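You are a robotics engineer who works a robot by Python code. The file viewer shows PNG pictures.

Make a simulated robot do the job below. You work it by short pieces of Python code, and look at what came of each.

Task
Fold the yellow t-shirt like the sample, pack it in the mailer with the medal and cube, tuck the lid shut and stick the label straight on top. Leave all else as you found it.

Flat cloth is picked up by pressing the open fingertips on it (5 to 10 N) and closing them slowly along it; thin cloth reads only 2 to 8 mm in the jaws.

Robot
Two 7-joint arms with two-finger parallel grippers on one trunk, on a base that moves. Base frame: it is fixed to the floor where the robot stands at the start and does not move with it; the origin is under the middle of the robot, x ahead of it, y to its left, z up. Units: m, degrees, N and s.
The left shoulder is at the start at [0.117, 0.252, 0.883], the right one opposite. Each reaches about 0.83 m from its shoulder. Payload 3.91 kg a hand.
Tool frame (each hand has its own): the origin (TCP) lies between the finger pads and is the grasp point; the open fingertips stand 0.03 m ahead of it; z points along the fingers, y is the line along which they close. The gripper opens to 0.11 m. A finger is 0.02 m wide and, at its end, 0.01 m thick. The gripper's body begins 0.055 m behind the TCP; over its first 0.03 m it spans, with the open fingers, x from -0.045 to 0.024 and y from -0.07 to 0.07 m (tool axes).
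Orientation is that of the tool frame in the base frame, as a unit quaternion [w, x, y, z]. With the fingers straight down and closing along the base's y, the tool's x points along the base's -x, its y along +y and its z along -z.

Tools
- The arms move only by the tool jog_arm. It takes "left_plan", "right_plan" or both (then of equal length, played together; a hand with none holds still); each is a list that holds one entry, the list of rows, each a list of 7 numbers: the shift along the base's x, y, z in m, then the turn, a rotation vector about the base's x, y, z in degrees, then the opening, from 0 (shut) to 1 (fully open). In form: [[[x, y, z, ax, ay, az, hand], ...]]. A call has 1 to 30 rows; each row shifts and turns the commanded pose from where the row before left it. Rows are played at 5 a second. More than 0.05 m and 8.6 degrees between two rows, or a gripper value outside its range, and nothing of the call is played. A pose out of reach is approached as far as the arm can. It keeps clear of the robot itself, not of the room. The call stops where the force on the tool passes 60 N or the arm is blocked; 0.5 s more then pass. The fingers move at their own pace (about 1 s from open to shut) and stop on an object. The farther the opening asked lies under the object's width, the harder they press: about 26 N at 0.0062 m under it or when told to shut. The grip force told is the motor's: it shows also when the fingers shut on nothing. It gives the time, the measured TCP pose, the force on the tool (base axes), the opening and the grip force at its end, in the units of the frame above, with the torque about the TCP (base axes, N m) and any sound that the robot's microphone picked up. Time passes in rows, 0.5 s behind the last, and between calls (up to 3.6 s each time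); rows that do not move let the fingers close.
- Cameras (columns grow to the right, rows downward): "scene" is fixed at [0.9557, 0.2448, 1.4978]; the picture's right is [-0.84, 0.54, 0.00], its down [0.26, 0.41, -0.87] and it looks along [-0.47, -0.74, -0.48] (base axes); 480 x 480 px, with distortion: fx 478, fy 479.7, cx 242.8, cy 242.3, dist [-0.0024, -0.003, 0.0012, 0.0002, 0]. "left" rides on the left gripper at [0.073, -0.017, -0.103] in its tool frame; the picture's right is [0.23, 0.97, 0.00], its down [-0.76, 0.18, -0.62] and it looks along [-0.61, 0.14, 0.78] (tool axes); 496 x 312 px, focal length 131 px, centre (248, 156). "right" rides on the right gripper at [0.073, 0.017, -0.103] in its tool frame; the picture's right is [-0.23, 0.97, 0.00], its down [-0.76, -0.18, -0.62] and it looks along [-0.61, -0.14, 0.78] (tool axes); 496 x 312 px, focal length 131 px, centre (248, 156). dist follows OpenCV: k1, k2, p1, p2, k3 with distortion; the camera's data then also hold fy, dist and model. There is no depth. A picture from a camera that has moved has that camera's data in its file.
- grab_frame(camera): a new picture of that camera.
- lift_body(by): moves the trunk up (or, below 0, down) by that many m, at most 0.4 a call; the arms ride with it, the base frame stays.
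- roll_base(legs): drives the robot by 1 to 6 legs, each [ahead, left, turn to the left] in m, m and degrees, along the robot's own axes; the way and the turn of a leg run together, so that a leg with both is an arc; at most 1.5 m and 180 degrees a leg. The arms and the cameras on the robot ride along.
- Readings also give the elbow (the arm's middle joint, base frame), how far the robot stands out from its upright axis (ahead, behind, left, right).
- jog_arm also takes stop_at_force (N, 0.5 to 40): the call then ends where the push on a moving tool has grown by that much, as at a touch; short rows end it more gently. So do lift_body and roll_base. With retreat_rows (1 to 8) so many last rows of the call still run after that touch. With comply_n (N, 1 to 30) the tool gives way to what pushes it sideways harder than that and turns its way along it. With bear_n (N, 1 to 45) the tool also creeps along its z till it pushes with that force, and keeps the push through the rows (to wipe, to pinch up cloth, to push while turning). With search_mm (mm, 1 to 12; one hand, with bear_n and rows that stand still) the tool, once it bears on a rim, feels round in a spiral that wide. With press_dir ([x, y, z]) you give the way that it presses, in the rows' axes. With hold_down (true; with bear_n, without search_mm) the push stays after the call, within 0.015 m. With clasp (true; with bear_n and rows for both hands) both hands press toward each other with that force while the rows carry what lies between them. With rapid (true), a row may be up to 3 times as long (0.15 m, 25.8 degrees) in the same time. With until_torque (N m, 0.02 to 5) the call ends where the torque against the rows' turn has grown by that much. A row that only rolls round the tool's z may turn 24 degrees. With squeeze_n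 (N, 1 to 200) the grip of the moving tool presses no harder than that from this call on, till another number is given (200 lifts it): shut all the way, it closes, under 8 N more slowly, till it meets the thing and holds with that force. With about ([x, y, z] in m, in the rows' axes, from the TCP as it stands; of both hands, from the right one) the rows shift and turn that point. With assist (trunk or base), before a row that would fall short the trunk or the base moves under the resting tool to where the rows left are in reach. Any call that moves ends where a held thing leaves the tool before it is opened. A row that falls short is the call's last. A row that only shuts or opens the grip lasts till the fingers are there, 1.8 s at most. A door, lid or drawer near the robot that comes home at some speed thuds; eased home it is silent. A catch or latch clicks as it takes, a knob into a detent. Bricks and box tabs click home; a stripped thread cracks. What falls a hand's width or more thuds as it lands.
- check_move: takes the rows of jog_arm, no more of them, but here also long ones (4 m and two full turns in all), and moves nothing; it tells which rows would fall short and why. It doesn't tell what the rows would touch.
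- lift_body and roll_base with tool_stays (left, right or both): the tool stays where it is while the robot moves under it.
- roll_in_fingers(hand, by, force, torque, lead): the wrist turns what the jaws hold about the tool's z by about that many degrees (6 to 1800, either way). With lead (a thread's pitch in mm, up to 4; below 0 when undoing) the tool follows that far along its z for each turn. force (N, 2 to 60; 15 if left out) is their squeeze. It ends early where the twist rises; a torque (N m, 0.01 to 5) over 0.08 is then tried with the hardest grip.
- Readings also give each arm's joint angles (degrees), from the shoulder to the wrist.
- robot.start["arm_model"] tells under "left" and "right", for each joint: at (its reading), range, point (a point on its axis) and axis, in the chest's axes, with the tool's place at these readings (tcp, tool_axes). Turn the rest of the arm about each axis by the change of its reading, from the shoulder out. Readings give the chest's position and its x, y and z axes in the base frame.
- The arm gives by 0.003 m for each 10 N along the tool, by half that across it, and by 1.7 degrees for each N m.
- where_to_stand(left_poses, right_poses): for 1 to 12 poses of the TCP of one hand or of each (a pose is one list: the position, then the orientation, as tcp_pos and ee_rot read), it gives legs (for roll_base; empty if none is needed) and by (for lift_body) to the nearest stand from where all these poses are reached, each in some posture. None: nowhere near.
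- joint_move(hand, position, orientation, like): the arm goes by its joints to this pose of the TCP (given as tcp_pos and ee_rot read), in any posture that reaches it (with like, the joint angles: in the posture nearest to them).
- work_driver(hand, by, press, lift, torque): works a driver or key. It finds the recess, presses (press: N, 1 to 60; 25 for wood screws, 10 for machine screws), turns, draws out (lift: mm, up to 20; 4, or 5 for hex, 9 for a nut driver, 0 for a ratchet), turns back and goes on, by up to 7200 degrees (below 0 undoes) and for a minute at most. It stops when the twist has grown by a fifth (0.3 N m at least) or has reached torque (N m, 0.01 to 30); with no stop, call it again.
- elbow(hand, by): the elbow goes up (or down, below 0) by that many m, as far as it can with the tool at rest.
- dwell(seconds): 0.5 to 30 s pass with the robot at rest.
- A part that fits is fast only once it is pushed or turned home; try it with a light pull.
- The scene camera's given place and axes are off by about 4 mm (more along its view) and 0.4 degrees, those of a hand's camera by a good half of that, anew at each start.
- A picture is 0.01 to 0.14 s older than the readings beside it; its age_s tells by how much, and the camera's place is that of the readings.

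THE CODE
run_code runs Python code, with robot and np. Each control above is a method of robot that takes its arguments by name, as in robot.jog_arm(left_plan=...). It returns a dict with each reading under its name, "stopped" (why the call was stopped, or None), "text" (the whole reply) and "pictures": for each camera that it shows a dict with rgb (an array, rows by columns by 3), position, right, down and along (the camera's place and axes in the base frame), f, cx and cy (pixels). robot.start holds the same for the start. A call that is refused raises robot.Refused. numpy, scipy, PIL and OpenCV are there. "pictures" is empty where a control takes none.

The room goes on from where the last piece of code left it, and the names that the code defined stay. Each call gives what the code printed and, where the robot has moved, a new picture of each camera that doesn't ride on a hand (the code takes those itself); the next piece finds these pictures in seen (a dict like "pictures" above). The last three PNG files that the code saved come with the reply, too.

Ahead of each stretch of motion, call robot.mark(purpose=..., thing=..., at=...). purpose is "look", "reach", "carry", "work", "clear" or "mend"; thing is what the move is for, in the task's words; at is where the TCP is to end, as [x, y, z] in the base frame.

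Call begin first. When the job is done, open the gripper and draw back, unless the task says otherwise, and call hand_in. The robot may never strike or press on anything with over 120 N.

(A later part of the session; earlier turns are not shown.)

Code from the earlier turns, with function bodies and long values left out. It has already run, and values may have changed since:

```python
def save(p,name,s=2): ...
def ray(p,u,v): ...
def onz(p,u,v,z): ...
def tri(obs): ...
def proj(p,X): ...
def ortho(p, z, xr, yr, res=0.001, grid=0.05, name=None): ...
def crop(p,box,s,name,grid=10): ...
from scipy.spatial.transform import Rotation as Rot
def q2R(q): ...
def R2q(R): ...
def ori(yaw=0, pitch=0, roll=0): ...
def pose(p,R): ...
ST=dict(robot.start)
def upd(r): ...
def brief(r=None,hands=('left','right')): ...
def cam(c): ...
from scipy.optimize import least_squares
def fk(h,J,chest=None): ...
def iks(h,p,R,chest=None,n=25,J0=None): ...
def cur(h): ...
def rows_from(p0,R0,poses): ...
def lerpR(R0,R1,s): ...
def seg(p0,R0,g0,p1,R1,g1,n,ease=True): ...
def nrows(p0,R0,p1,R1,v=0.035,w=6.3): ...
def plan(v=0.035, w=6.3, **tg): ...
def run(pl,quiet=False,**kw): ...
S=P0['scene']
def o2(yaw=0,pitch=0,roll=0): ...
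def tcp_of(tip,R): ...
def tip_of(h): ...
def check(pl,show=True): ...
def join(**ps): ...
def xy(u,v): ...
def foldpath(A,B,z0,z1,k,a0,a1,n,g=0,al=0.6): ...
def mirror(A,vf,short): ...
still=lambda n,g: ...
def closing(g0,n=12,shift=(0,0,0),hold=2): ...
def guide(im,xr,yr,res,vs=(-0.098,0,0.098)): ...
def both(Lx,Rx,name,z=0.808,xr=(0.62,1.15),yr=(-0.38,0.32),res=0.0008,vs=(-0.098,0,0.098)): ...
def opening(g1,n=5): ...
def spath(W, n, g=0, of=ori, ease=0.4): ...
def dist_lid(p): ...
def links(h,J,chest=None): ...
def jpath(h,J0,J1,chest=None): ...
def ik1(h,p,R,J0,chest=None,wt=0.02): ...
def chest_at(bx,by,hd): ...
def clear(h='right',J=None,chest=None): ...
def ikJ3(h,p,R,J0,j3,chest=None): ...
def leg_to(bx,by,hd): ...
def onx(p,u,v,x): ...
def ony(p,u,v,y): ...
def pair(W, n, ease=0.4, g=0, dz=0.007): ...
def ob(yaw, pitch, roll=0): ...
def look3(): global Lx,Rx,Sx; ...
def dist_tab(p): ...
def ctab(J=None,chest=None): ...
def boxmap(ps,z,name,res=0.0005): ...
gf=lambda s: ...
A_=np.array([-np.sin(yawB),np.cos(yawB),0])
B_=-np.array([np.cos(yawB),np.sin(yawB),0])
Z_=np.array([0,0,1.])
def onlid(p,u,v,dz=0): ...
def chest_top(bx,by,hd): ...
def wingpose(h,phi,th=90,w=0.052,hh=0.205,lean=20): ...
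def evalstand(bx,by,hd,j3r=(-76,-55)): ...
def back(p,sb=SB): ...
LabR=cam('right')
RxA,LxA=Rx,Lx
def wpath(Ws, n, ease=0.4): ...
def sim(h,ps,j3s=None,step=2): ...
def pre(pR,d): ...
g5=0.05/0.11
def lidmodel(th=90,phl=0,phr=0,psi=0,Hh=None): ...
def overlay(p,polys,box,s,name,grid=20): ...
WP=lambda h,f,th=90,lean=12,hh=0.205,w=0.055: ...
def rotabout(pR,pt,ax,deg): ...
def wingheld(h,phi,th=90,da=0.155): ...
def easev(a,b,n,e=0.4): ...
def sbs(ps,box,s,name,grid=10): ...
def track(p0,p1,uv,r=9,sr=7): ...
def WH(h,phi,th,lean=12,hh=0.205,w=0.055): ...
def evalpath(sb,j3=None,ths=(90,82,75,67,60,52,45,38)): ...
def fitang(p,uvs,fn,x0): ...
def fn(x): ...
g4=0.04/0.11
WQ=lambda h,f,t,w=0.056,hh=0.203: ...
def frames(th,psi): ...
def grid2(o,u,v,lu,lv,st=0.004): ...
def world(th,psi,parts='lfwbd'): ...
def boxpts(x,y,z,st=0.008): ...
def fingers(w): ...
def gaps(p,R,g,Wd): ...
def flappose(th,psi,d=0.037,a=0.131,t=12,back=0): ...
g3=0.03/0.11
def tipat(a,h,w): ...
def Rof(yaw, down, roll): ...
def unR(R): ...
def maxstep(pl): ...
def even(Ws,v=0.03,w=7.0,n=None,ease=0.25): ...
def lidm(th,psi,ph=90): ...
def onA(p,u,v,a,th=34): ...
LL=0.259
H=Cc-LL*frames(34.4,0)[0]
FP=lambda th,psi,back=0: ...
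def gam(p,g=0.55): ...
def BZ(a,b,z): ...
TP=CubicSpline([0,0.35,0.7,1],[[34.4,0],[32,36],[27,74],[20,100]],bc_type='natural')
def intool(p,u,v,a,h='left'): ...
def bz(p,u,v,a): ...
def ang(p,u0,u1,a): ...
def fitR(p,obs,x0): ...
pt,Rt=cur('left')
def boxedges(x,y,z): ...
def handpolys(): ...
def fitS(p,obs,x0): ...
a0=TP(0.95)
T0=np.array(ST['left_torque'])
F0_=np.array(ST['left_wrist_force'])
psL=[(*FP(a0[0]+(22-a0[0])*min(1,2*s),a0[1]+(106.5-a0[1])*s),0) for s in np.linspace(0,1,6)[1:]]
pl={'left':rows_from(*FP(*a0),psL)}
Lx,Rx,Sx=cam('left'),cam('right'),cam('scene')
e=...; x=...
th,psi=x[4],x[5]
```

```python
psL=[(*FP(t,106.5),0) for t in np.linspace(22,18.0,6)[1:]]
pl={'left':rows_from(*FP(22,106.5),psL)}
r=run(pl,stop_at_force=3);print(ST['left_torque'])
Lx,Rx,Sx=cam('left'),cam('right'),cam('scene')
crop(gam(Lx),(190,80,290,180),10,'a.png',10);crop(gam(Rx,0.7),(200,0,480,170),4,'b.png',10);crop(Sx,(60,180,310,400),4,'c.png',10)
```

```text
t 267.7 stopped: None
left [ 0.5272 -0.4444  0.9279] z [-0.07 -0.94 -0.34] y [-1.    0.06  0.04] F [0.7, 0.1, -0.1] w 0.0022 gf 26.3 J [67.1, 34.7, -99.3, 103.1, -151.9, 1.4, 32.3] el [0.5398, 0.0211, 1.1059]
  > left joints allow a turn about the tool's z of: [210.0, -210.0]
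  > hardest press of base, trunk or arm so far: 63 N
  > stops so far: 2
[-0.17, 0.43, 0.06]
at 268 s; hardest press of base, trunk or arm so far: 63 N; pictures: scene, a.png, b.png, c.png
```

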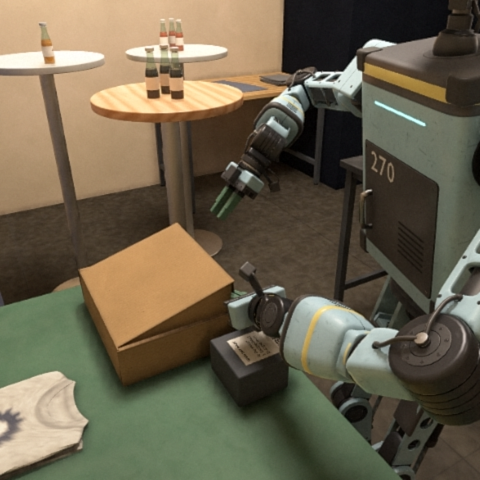

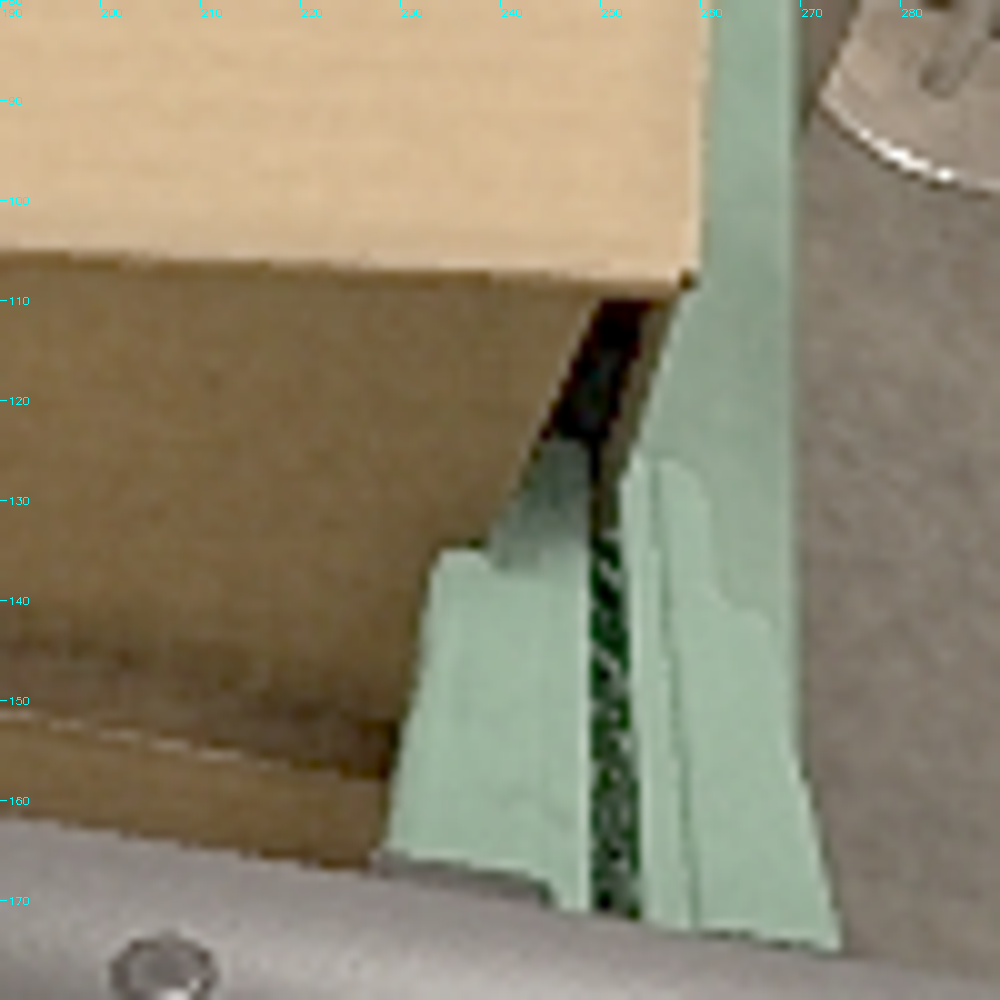

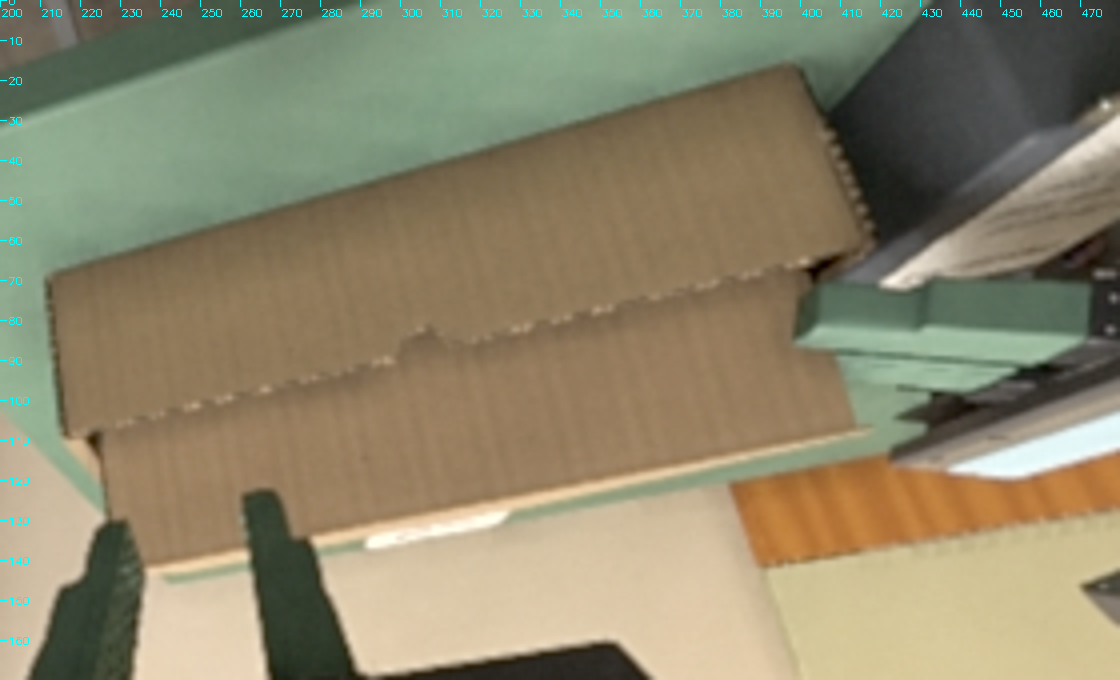

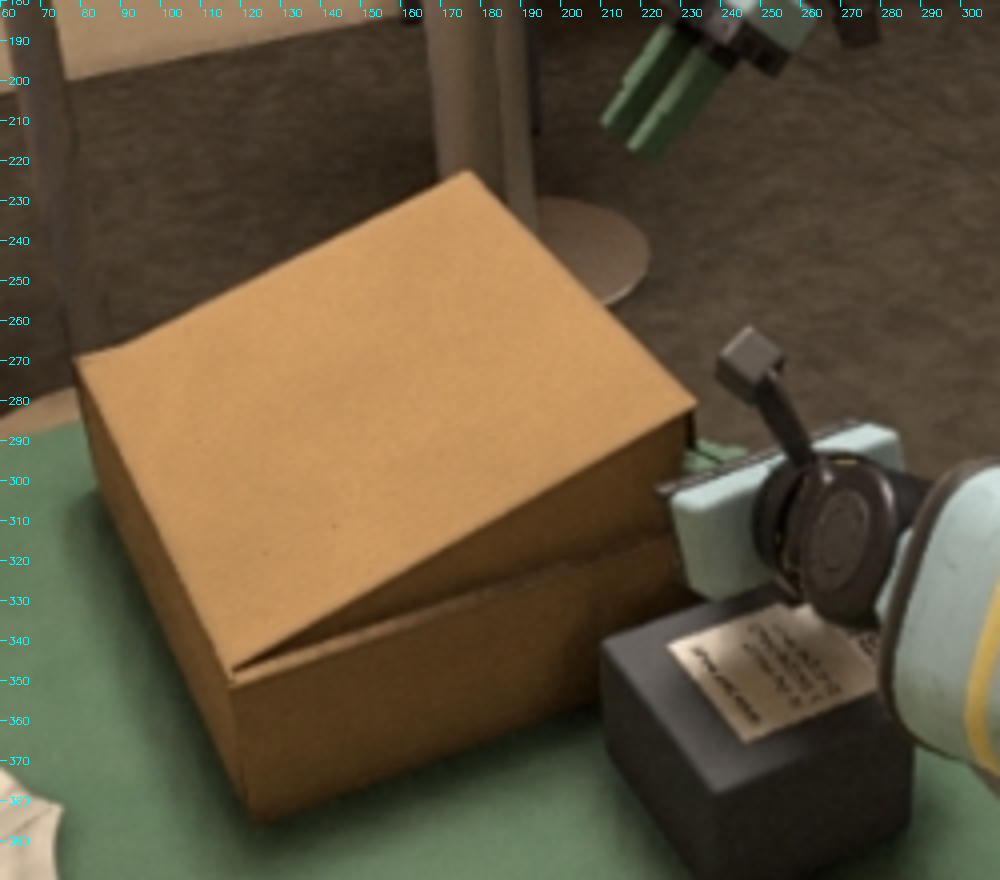

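```python
x,e=fitR(Rx,{'tr':(215.8,109),'br':(212,69),'bl':(398,16),'tl':(419,61.5),'cr':(235.5,140.5),'cl':(414,107)},[0,0,0,0,15,101,0.147,0.079]);print(x,e)
HR=H+x[0]*B_+x[1]*A_+x[2]*Z_;thn=x[4];print(HR)
def BZr(a,b,z): return HR+a*A_+b*B_+z*Z_
Rp=ob(-3.3,28)
zt=0.222*np.tan(np.radians(thn))+0.0015
Rm=lerpR(cur('right')[1],Rp,0.5)
WsR=[(*cur('right'),g3),(tcp_of(BZr(-0.07,0.275,0.102),Rm),Rm,g4),(tcp_of(BZr(-0.035,0.228,zt+0.02),Rp),Rp,g5),(tcp_of(BZr(-0.03,0.215,zt+0.009),Rp),Rp,g5)]
psR=even(WsR,0.02,6);Wd=world(thn,101,'lf')
J=np.array(ST['right_joint angles'])
for p,R,g in psR+[(tcp_of(BZr(-0.03,0.222,0.006),Rp),Rp,g5)]:
    J,e=ik1('right',p,R,J);print(p.round(3),J.round(),round(e,1),ctab(J),gaps(p,R,g,Wd))
check(join(right=psR))
```

```text
[-0.0041 -0.0007 -0.0026 -1.1956 14.04   89.6681  0.1453  0.078 ] [ 1.2 -1.1  0.4  0.3  1.8  1.4  0.2 -1.2 -2.2  1.2 -1.4 -0.5  0.  -1.1]
[ 0.7689 -0.6207  0.8879]
[ 0.42  -0.695  1.004] [ 50.  80. -64. 139.  35. -55.  56.] 0.0 0.124 {'l': (0.151, 0.07), 'f': (0.151, 0.07)}
[ 0.437 -0.689  1.01 ] [ 53.  76. -63. 137.  40. -60.  54.] 0.0 0.112 {'l': (0.144, 0.06), 'f': (0.144, 0.06)}
[ 0.457 -0.681  1.014] [ 56.  71. -63. 134.  44. -65.  51.] 0.0 0.098 {'l': (0.135, 0.05), 'f': (0.135, 0.05)}
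[ 0.477 -0.672  1.014] [ 59.  65. -64. 130.  46. -69.  50.] 0.0 0.088 {'l': (0.124, 0.039), 'f': (0.124, 0.039)}
[ 0.496 -0.661  1.008] [ 61.  60. -64. 126.  48. -73.  49.] 0.0 0.082 {'l': (0.109, 0.025), 'f': (0.109, 0.025)}
[ 0.512 -0.65   1.   ] [ 62.  55. -65. 122.  49. -75.  48.] 0.0 0.081 {'l': (0.095, 0.017), 'f': (0.095, 0.017)}
[ 0.527 -0.641  0.99 ] [ 63.  51. -66. 119.  49. -77.  48.] 0.0 0.084 {'l': (0.081, 0.011), 'f': (0.081, 0.02)}
[ 0.539 -0.637  0.98 ] [ 63.  49. -67. 116.  48. -76.  47.] 0.0 0.087 {'l': (0.068, 0.004), 'f': (0.068, 0.026)}
[ 0.532 -0.637  0.92 ] [ 57.  49. -70. 113.  41. -69.  48.] 0.0 0.099 {'l': (0.017, 0.001), 'f': (0.017, 0.0)}
check 8 rows: every row is in reach
at 268 s; hardest press of base, trunk or arm so far: 63 N; pictures: scene
```

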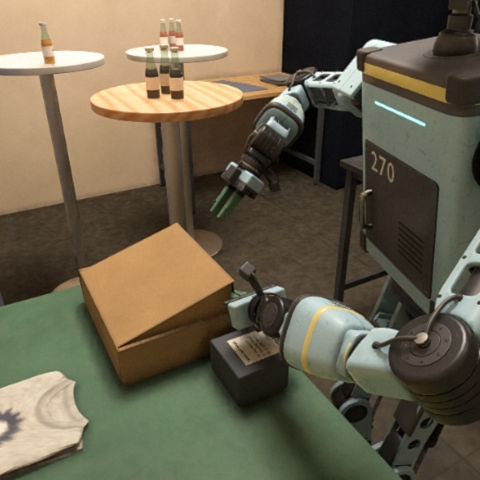

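```python
robot.mark(purpose='reach',thing="the mailer's lid",at=[float(x) for x in psR[-1][0]])
r=run(join(right=psR))
assert not r['stopped']
pl0,Rl0=cur('left');zl=Rl0.as_matrix()[:,2];g13=0.013/0.11
psL=[(pl0+0.002*B_,Rl0,g13),(pl0+0.0062*B_+0.001*Z_,Rl0,g13),(pl0+0.0065*B_+0.001*Z_-0.003*zl,Rl0,g13),(pl0+0.007*B_+0.002*Z_-0.012*zl,Rl0,g13),(pl0+0.007*B_+0.004*Z_-0.027*zl,Rl0,g13),(pl0+0.007*B_+0.01*Z_-0.042*zl,Rl0,g13)]
pl=join(left=psL);assert check(pl)
robot.mark(purpose='clear',thing="the lid's front flap",at=[float(x) for x in psL[-1][0]])
r=run(pl);brief(r,('right',))
Lx,Rx,Sx=cam('left'),cam('right'),cam('scene')
save(gam(Lx,0.7),'a.png',2);save(gam(Rx,0.7),'b.png',2);crop(Sx,(60,180,310,400),4,'c.png',10)
```

```text
t 269.7 stopped: None
right [ 0.5384 -0.6378  0.9807] z [ 0.46 -0.03 -0.89] y [ 0.06  1.   -0.  ] F [0.0, 0.2, 0.5] w 0.0496 gf 0.0 J [61.3, 48.6, -65.1, 115.9, 47.6, -77.1, 46.4] el [0.203, -0.816, 1.1249]
  > right joints allow a turn about the tool's z of: [190.0, -250.0]
  > hardest press of base, trunk or arm so far: 63 N
  > stops so far: 2
check 6 rows: every row is in reach
t 271.4 stopped: None
left [ 0.5225 -0.4049  0.952 ] z [-0.06 -0.94 -0.34] y [-1.    0.06  0.03] F [0.4, 0.0, -0.3] w 0.0133 gf 0.0 J [69.1, 42.4, -99.9, 111.8, -150.7, 2.8, 30.9] el [0.5359, 0.0621, 1.1262]
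  > left joints allow a turn about the tool's z of: [210.0, -210.0]
  > hardest press of base, trunk or arm so far: 63 N
  > stops so far: 2
t 271.4 stopped: None
right [ 0.5383 -0.6377  0.9803] z [ 0.46 -0.03 -0.89] y [ 0.06  1.   -0.  ] F [-0.2, 0.2, 0.2] w 0.0496 gf 0.1 J [61.3, 48.6, -65.1, 115.9, 47.5, -77.0, 46.4] el [0.203, -0.816, 1.1249]
  > left joints allow a turn about the tool's z of: [210.0, -210.0]
  > hardest press of base, trunk or arm so far: 63 N
  > stops so far: 2
at 271 s; hardest press of base, trunk or arm so far: 63 N; pictures: scene, a.png, b.png, c.png
```

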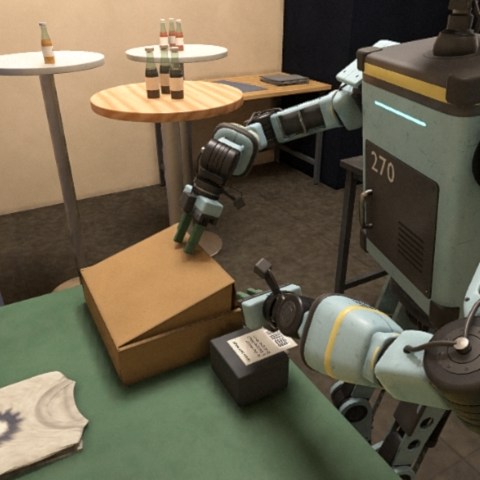

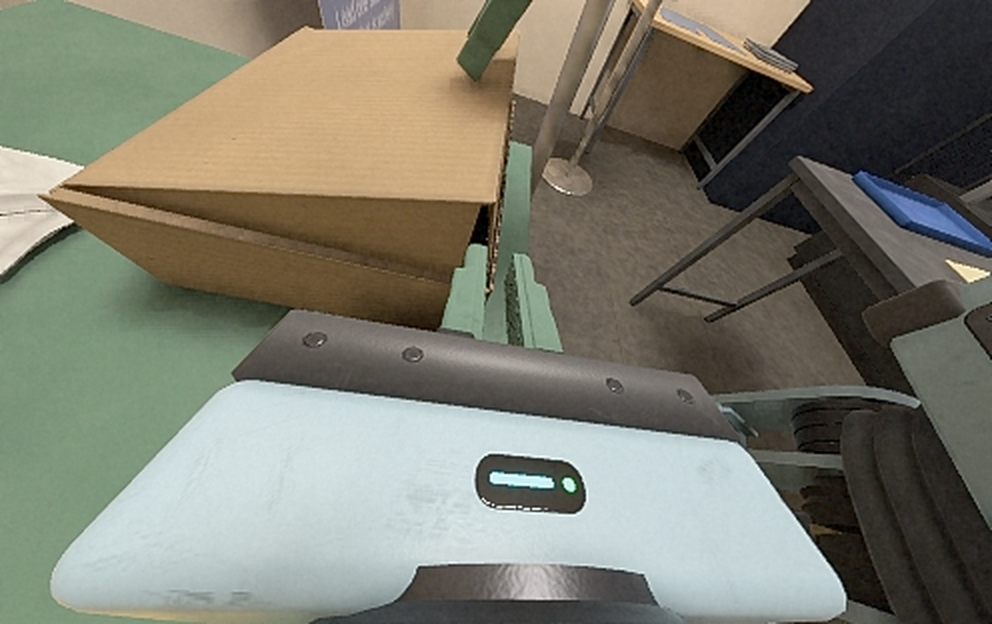

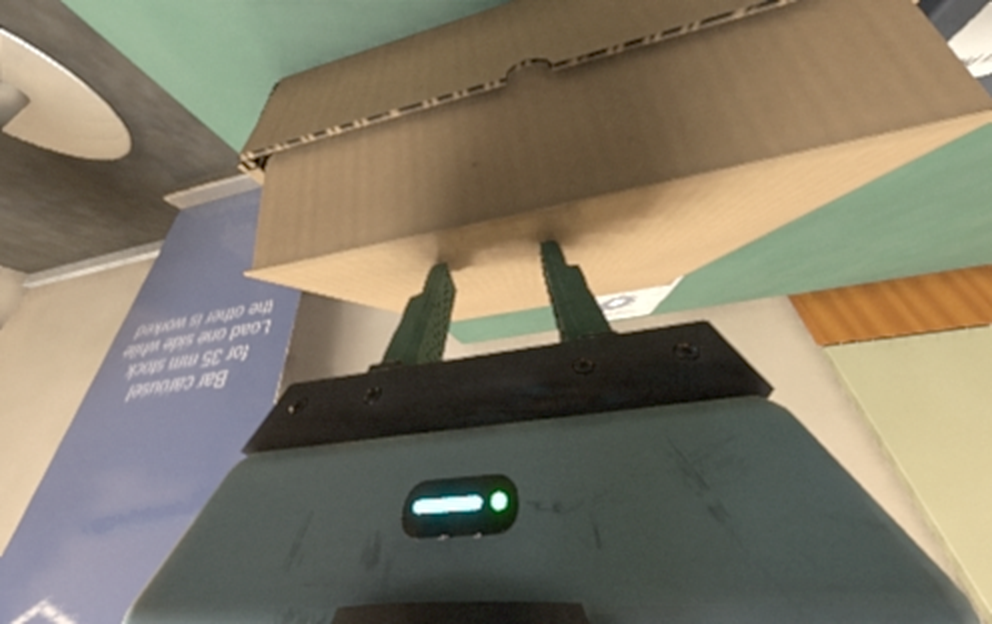

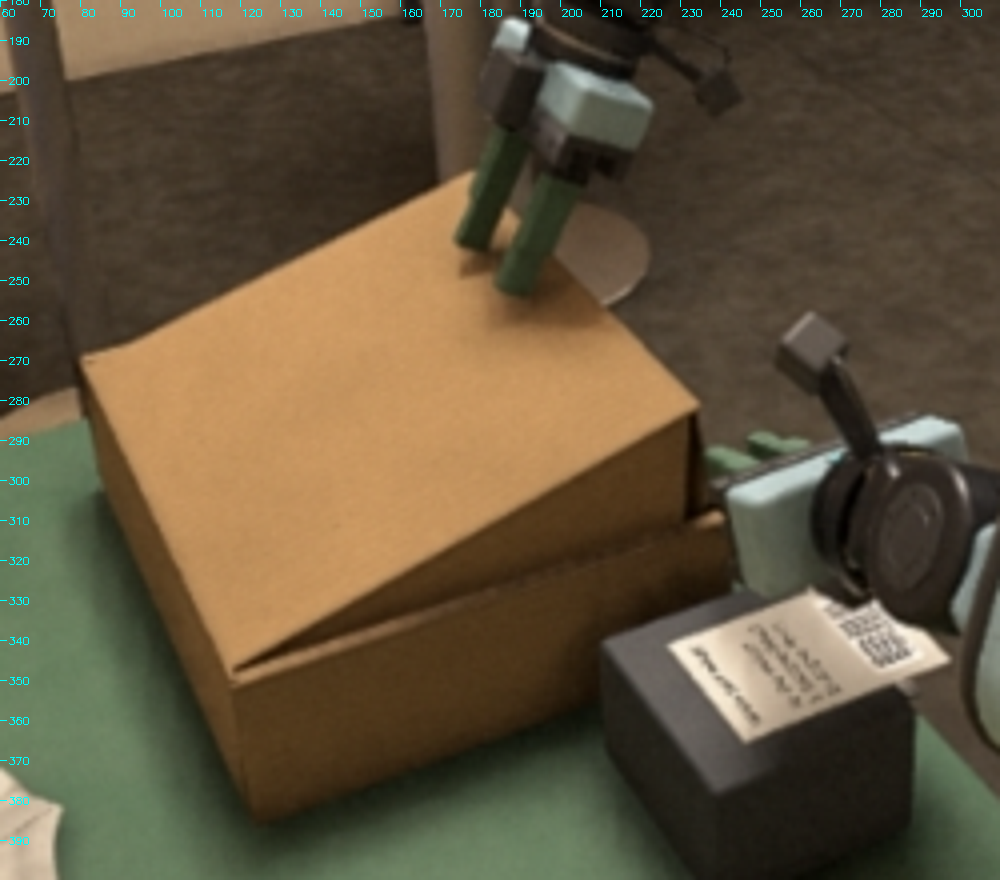

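```python
robot.mark(purpose='work',thing="the mailer's lid",at=[float(x) for x in tcp_of(BZr(-0.03,0.223,0.005),Rp)])
ps=[(tcp_of(BZr(-0.03,np.sqrt(0.2235**2-(z-0.006)**2),z),Rp),Rp,g5) for z in np.linspace(0.065,0.006,14)[1:]]
r=run(join(right=ps),stop_at_force=7);print((tip_of('right')-HR)@np.array([A_,B_,Z_]).T)
Lx,Rx,Sx=cam('left'),cam('right'),cam('scene')
crop(gam(Lx,0.7),(0,0,300,180),4,'a.png',20);save(gam(Rx,0.7),'b.png',2);crop(Sx,(60,180,310,400),4,'c.png',10)
```

```text
t 274.3 stopped: None
right [ 0.5299 -0.6365  0.9215] z [ 0.47 -0.03 -0.88] y [ 0.05  1.   -0.01] F [0.3, -0.4, 1.8] w 0.0496 gf 0.0 J [54.9, 48.4, -67.4, 113.2, 40.5, -70.3, 46.7] el [0.1889, -0.809, 1.102]
  > right joints allow a turn about the tool's z of: [180.0, -260.0]
  > hardest press of base, trunk or arm so far: 63 N
  > stops so far: 2
[-0.0296  0.2236  0.0072]
at 274 s; hardest press of base, trunk or arm so far: 63 N; pictures: scene, a.png, b.png, c.png
```

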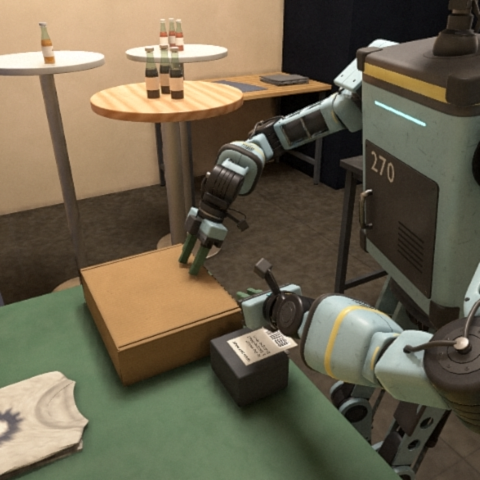

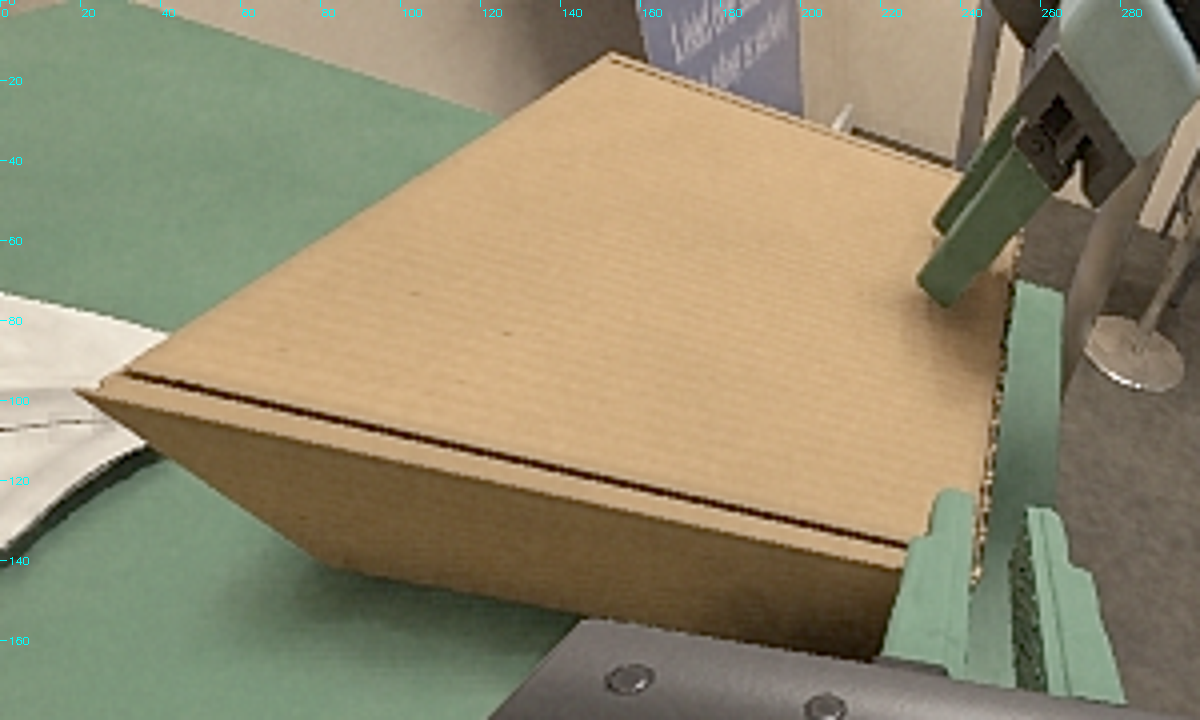

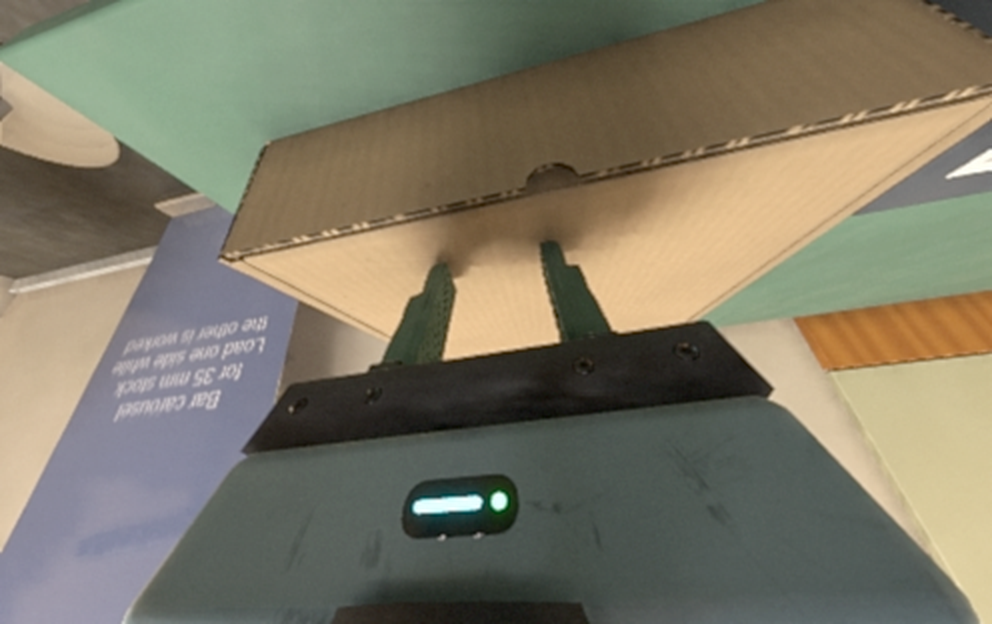

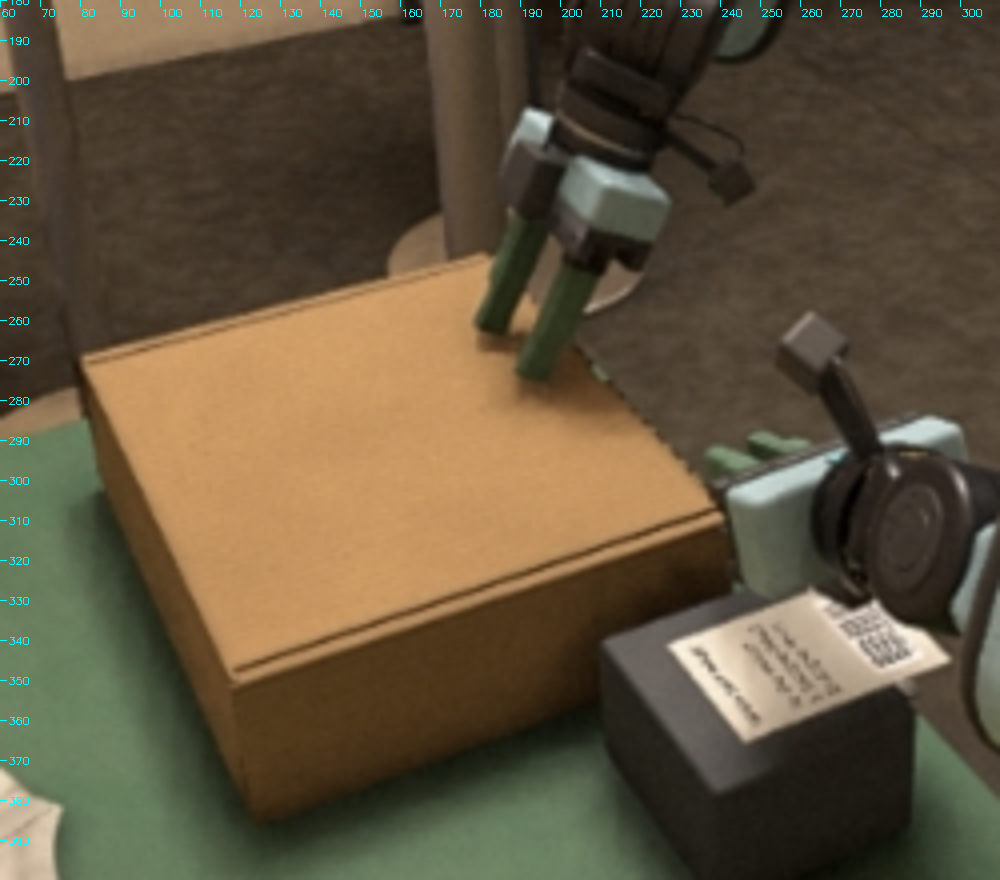

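```python
r=run({'right':[[0,0,-0.0012,0,0,0,g5]]*5},stop_at_force=5);print((tip_of('right')-HR)@np.array([A_,B_,Z_]).T)
Lx,Rx,Sx=cam('left'),cam('right'),cam('scene')
crop(gam(Lx,0.7),(0,0,300,180),4,'a.png',20);save(gam(Rx,0.7),'b.png',2)
```

```text
t 275.6 stopped: None
right [ 0.5299 -0.6367  0.9158] z [ 0.47 -0.03 -0.88] y [ 0.05  1.   -0.  ] F [-0.9, 0.4, 2.5] w 0.0496 gf 0.1 J [54.4, 48.2, -67.6, 112.6, 40.0, -69.6, 46.5] el [0.188, -0.8081, 1.0999]
  > right joints allow a turn about the tool's z of: [180.0, -260.0]
  > hardest press of base, trunk or arm so far: 63 N
  > stops so far: 2
[-0.0297  0.2236  0.0015]
at 276 s; hardest press of base, trunk or arm so far: 63 N; pictures: scene, a.png, b.png
```

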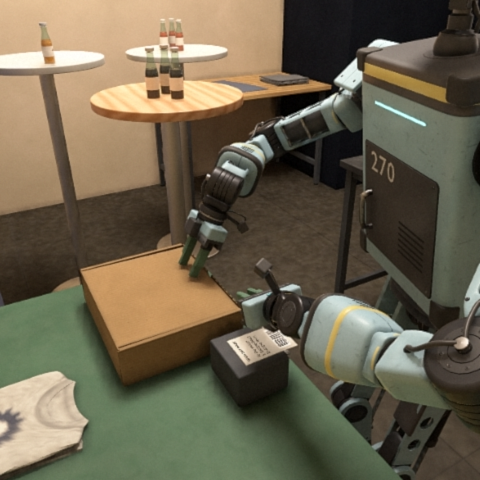

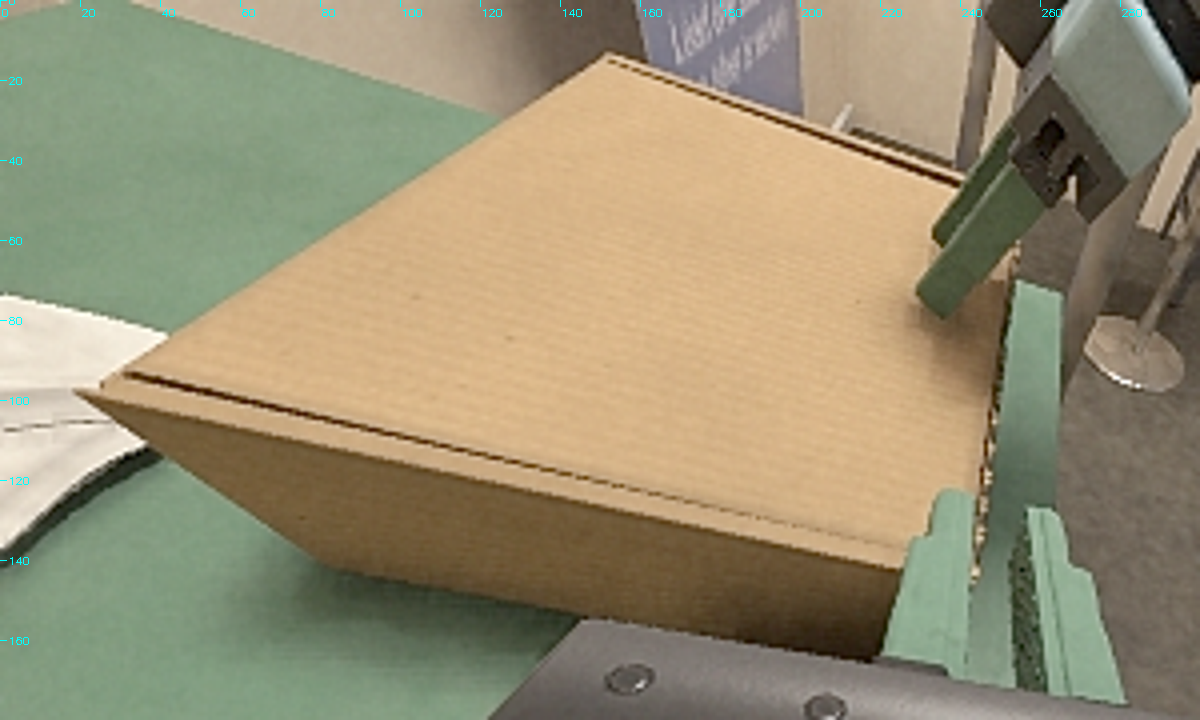

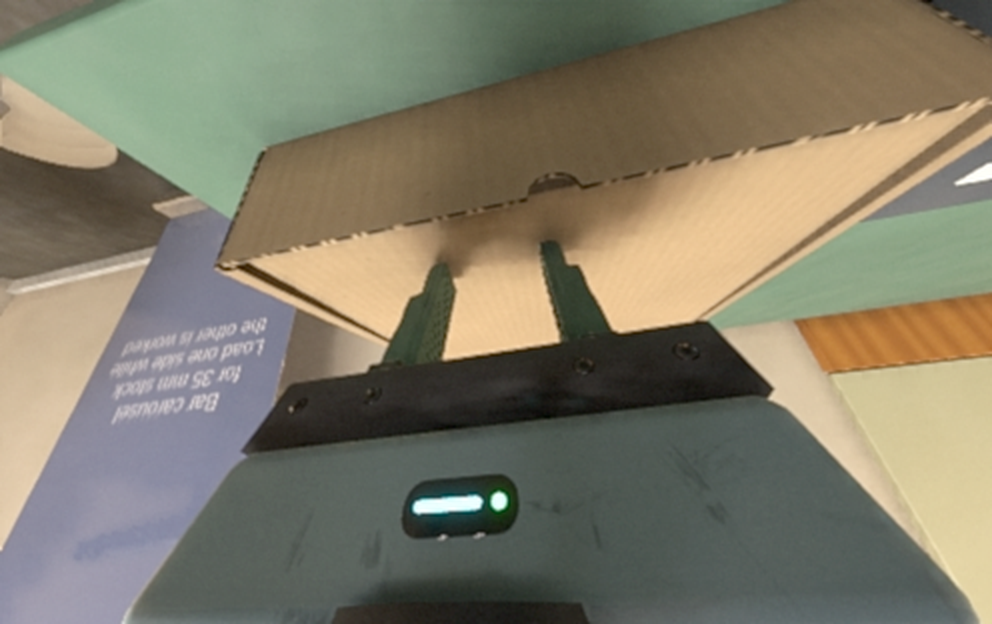

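```python
Scl=Sx
crop(LabR,(195,60,285,150),10,'a.png',10);crop(RxA,(330,95,425,170),10,'b.png',10);crop(S,(215,315,305,380),10,'c.png',10)
RH=lambda pitch=0,yaw=-3.3:(lambda z,y:Rot.from_matrix(np.c_[np.cross(y,z),y,z]))(*(Rot.from_euler('z',yaw,degrees=True)*Rot.from_euler('y',pitch,degrees=True)).apply([[1,0,0],[0,0,1]]))
def Rz_(z,x):
    z=np.array(z,float);z/=np.linalg.norm(z);x=np.array(x,float);x-=(x@z)*z;x/=np.linalg.norm(x);return Rot.from_matrix(np.c_[x,np.cross(z,x),z])
RLp=Rz_([0.22,-0.45,-0.865],[0.05,1,0])
pr0,Rr0=cur('right');pl0,Rl0=cur('left')
Rm=lerpR(Rr0,RH(),0.12);Rm2=lerpR(Rr0,RH(),0.6)
WsR=[(pr0,Rr0,g5),(tcp_of([0.542,-0.634,0.92],Rm),Rm,g5),(tcp_of([0.535,-0.62,0.945],Rm2),Rm2,g4),(tcp_of([0.53,-0.604,0.945],RH()),RH(),g3)]
Rm=lerpR(Rl0,RLp,0.45)
WsL=[(pl0,Rl0,g13),(tcp_of([0.565,-0.43,0.985],Rm),Rm,g13),(tcp_of([0.63,-0.45,1.0],RLp),RLp,g13)]
psR=even(WsR,0.02,7);psL=even(WsL,n=len(psR));Wd=world(0,90,'lbd')
J=np.array(ST['right_joint angles']);JL=np.array(ST['left_joint angles'])
for (p,R,g),(p2,R2,g2) in list(zip(psR,psL))[1::2]:
    J,e=ik1('right',p,R,J);JL,e2=ik1('left',p2,R2,JL);print(J.round(),round(e,1),ctab(J),gaps(p,R,g,Wd),'|',JL.round(),round(e2,1))
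pl=join(left=psL,right=psR);print(maxstep(pl));check(pl)
for tip,pit in(([0.60,-0.61,0.90],12),([0.585,-0.604,0.87],0)):
    J,e=ik1('right',tcp_of(tip,RH(pit)),RH(pit),J);print(J.round(),e,ctab(J))
for tip in([0.675,-0.605,0.89],[0.59,-0.605,0.89]):
    JL,e=ik1('left',tcp_of(tip,RLp),RLp,JL);print(JL.round(),e)
```

```text
[ 52.  52. -64. 117.  41. -65.  52.] 0.0 0.101 {'l': (0.083, 0.017), 'b': (0.08, 0.039), 'd': (0.191, 0.194)} | [  56.   44.  -85.  116. -152.   13.   41.] 0.0
[ 46.  55. -59. 120.  38. -56.  62.] 0.0 0.109 {'l': (0.081, 0.021), 'b': (0.076, 0.037), 'd': (0.202, 0.195)} | [  44.   42.  -70.  120. -156.   26.   57.] 0.0
[ 37.  57. -53. 122.  32. -46.  74.] 0.0 0.125 {'l': (0.077, 0.022), 'b': (0.072, 0.036), 'd': (0.194, 0.198)} | [  37.   36.  -59.  124. -160.   41.   75.] 0.0
[ 24.  55. -43. 123.  21. -37.  86.] 0.0 0.161 {'l': (0.072, 0.024), 'b': (0.066, 0.033), 'd': (0.185, 0.203)} | [  34.   28.  -52.  125. -161.   58.   92.] 0.0
[ 10.  47. -30. 123.  11. -30.  95.] 0.0 0.218 {'l': (0.066, 0.027), 'b': (0.06, 0.03), 'd': (0.176, 0.208)} | [  35.   20.  -46.  122. -160.   74.  108.] 0.0
[ -0.  36. -21. 122.   5. -22.  98.] 0.0 0.274 {'l': (0.061, 0.028), 'b': (0.054, 0.027), 'd': (0.157, 0.208)} | [  37.   11.  -40.  117. -159.   87.  122.] 0.0
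[ -6.  23. -16. 119.   1. -14.  99.] 0.0 0.317 {'l': (0.061, 0.025), 'b': (0.053, 0.025), 'd': (0.131, 0.198)} | [  40.    4.  -35.  110. -158.   97.  133.] 0.0
[ -9.  13. -12. 116.  -0.  -7.  99.] 0.0 0.347 {'l': (0.061, 0.023), 'b': (0.053, 0.023), 'd': (0.109, 0.185)} | [  43.   -2.  -29.  102. -157.  103.  143.] 0.0
{'left': (np.float64(0.01), np.float64(11.9)), 'right': (np.float64(0.015), np.float64(7.9))}
check 16 rows: every row is in reach
[  4.  12. -16. 105.   2. -21.  99.] 0.0002435020411643874 0.344
[  1.   9. -15.  94.   0.   5.  96.] 0.0004852705082038053 0.384
[  57.  -19.  -33.   46. -162.   66.  139.] 0.0020976073126672845
[  47.  -15.  -46.   68. -163.   75.  152.] 0.0006586835947578635
at 276 s; hardest press of base, trunk or arm so far: 63 N; pictures: scene, a.png, b.png, c.png
```

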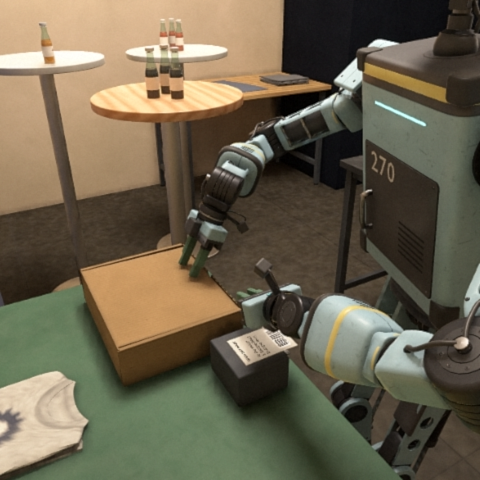

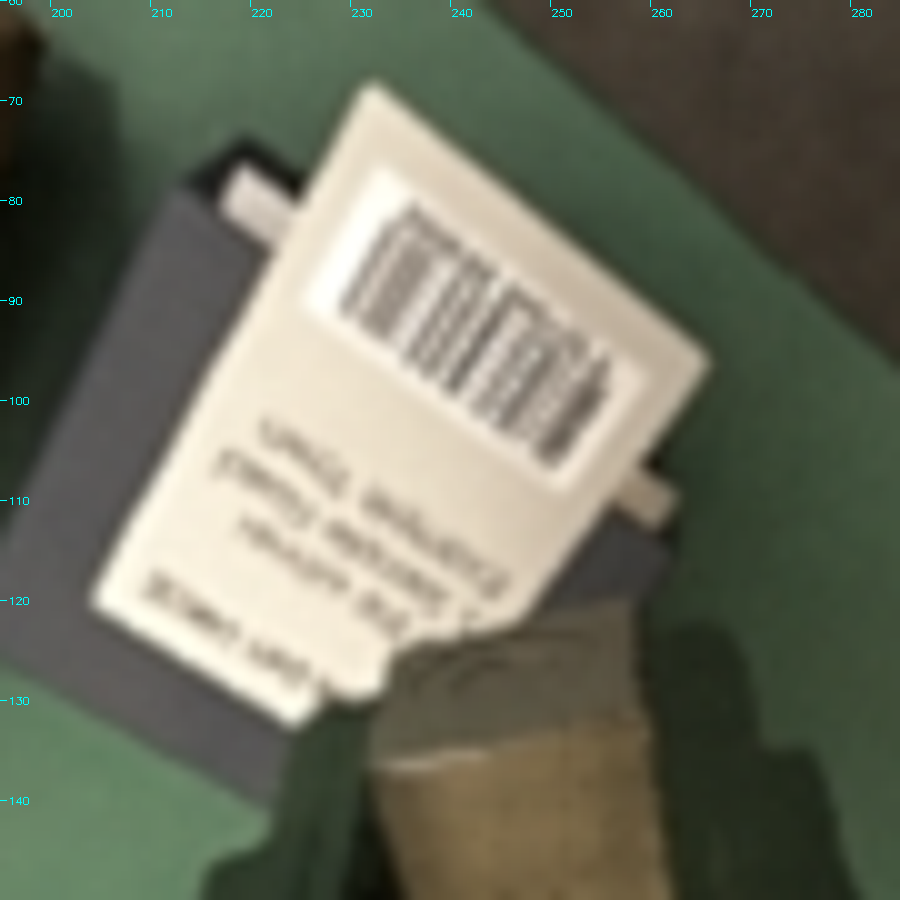

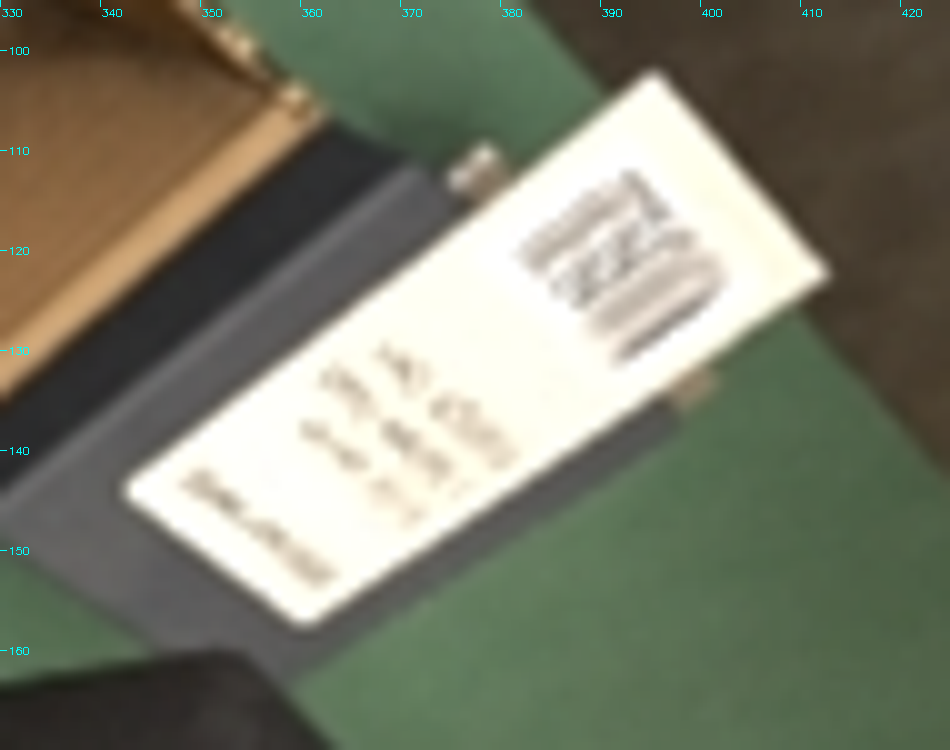

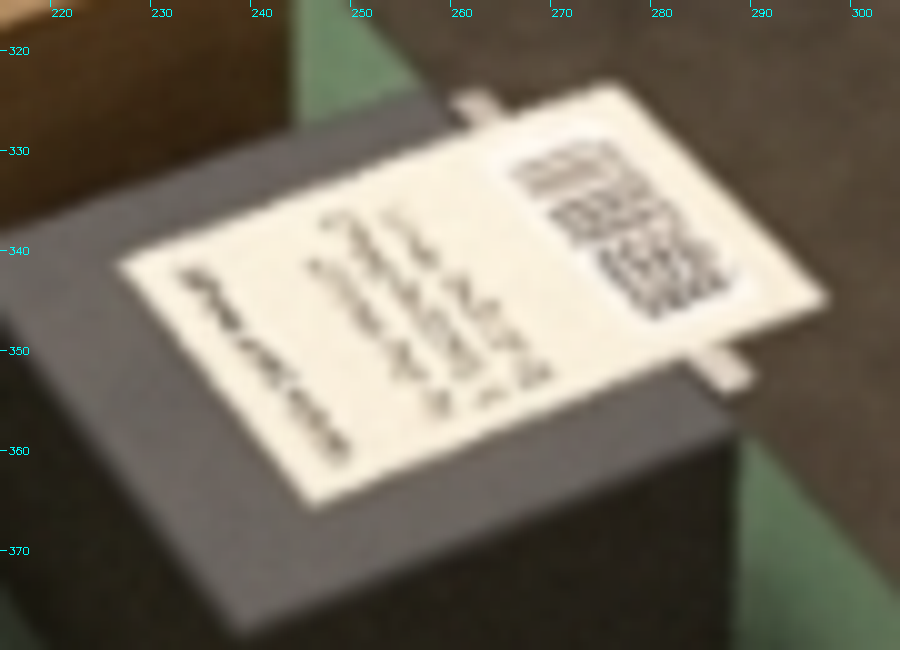

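```python
C={'near right':[(LabR,232.2,67.5),(RxA,395.4,101.7),(S,276.6,323)],'near left':[(LabR,266.3,96),(RxA,413.2,122.3),(S,298.2,344.8)],'far right':[(LabR,203.8,120.3),(RxA,342,144),(S,226.3,341.3)],'bar right front':[(LabR,219.5,76.3),(RxA,378.6,109),(S,263,323.6)]}
for k,o in C.items(): print(k,[x.round(4) if hasattr(x,'round') else x for x in tri(o[:2])],[x.round(4) if hasattr(x,'round') else x for x in tri(o)])
print('far left',tri([(RxA,360.3,158),(S,246.5,366)]))
RLp=Rz_([0.22,-0.45,-0.865],[0.25,-1,0.0])
Rm=lerpR(Rl0,RLp,0.45)
WsL=[(pl0,Rl0,g13),(tcp_of([0.565,-0.435,0.98],Rm),Rm,g13),(tcp_of([0.63,-0.45,1.0],RLp),RLp,g13)]
psL=even(WsL,n=len(psR));JL=np.array(ST['left_joint angles'])
for p2,R2,g2 in psL[1::2]:
    JL,e2=ik1('left',p2,R2,JL);print(JL.round(),round(e2,1),gaps(p2,R2,g2,Wd))
for tip in([0.675,-0.605,0.89],[0.59,-0.605,0.89]):
    JL,e=ik1('left',tcp_of(tip,RLp),RLp,JL);print(JL.round(),e)
pl=join(left=psL,right=psR);print(maxstep(pl));check(pl)
```

```text
near right [array([ 0.4685, -0.3789,  0.8741]), [0.0007, 0.0007]] [array([ 0.4691, -0.3785,  0.8724]), [0.0013, 0.0013, 0.0016]]
near left [array([ 0.4741, -0.3029,  0.8776]), [0.0011, 0.0011]] [array([ 0.4747, -0.3008,  0.8741]), [0.0019, 0.002, 0.0017]]
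far right [array([ 0.5845, -0.3867,  0.8749]), [0.001, 0.001]] [array([ 0.5861, -0.3861,  0.8726]), [0.0017, 0.0018, 0.0017]]
bar right front [array([ 0.4922, -0.392 ,  0.8726]), [0.0009, 0.0009]] [array([ 0.4932, -0.3922,  0.8716]), [0.0016, 0.0012, 0.0019]]
far left (array([ 0.5924, -0.3051,  0.8745]), [0.0007, 0.0007])
[  74.   42. -101.  114. -148.    9.   32.] 0.0 {'l': (0.128, 0.057), 'b': (0.117, 0.053), 'd': (0.072, 0.073)}
[  79.   42. -103.  116. -144.   16.   34.] 0.0 {'l': (0.137, 0.068), 'b': (0.127, 0.065), 'd': (0.093, 0.084)}
[  85.   40. -105.  117. -138.   23.   35.] 0.0 {'l': (0.146, 0.079), 'b': (0.136, 0.076), 'd': (0.114, 0.096)}
[  91.   37. -106.  116. -132.   29.   35.] 0.0 {'l': (0.153, 0.087), 'b': (0.144, 0.085), 'd': (0.131, 0.105)}
[  96.   34. -107.  114. -125.   35.   34.] 0.0 {'l': (0.156, 0.093), 'b': (0.148, 0.091), 'd': (0.144, 0.112)}
[  99.   30. -108.  110. -119.   40.   32.] 0.0 {'l': (0.159, 0.097), 'b': (0.153, 0.096), 'd': (0.155, 0.117)}
[ 101.   27. -108.  106. -114.   45.   31.] 0.0 {'l': (0.162, 0.1), 'b': (0.157, 0.099), 'd': (0.164, 0.122)}
[ 103.   24. -108.  102. -109.   49.   29.] 0.0 {'l': (0.165, 0.103), 'b': (0.161, 0.103), 'd': (0.171, 0.126)}
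[  84.   -9. -104.   46. -100.   43.    2.] 0.0026848797860934965
[  86.   -5. -107.   68. -116.   47.   28.] 0.0010577400775346143
{'left': (np.float64(0.01), np.float64(3.2)), 'right': (np.float64(0.015), np.float64(7.9))}
check 16 rows: every row is in reach
at 276 s; hardest press of base, trunk or arm so far: 63 N; pictures: scene
```

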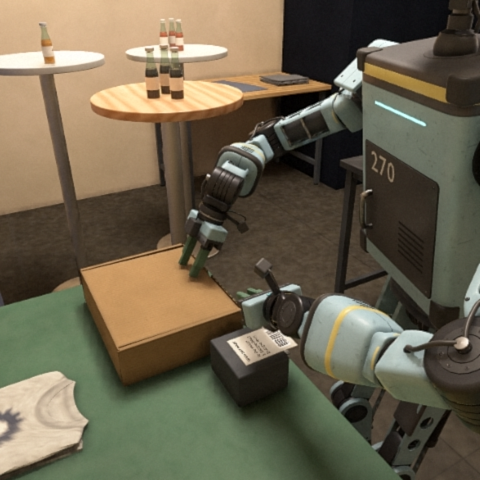

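```python
robot.mark(purpose='reach',thing='label',at=[0.461,-0.339,0.873])
r=run(pl);assert not r['stopped']
Lc,Rc,Sc=cam('left'),cam('right'),cam('scene')
crop(Sc,(60,180,310,400),4,'c.png',10);save(Lc,'a.png',2);save(Rc,'b.png',2);print(ST['stands out'],ST['chest position'])
```

```text
t 279.1 stopped: None
left [ 0.6233 -0.4363  1.0265] z [ 0.21 -0.45 -0.86] y [-0.96 -0.24 -0.11] F [0.2, 1.2, -0.1] w 0.0133 gf 0.0 J [100.1, 24.7, -104.6, 102.3, -110.4, 51.7, 27.5] el [0.586, -0.05, 1.2642]
right [ 0.5006 -0.6027  0.9446] z [ 1.   -0.06  0.  ] y [-0.   -0.01  1.  ] F [0.2, -0.1, 0.2] w 0.0316 gf 0.1 J [-9.0, 14.2, -13.1, 116.2, -10.4, -6.6, 110.1] el [0.0019, -0.5811, 0.9389]
  > left joints allow a turn about the tool's z of: [220.0, -190.0]
  > right joints allow a turn about the tool's z of: [150.0, -360.0]
  > hardest press of base, trunk or arm so far: 63 N
  > stops so far: 2
[0.52, 0.28, 0.43, 0.39] [0.1511, -0.2862, 1.2606]
at 279 s; hardest press of base, trunk or arm so far: 63 N; pictures: scene, c.png, a.png, b.png
```

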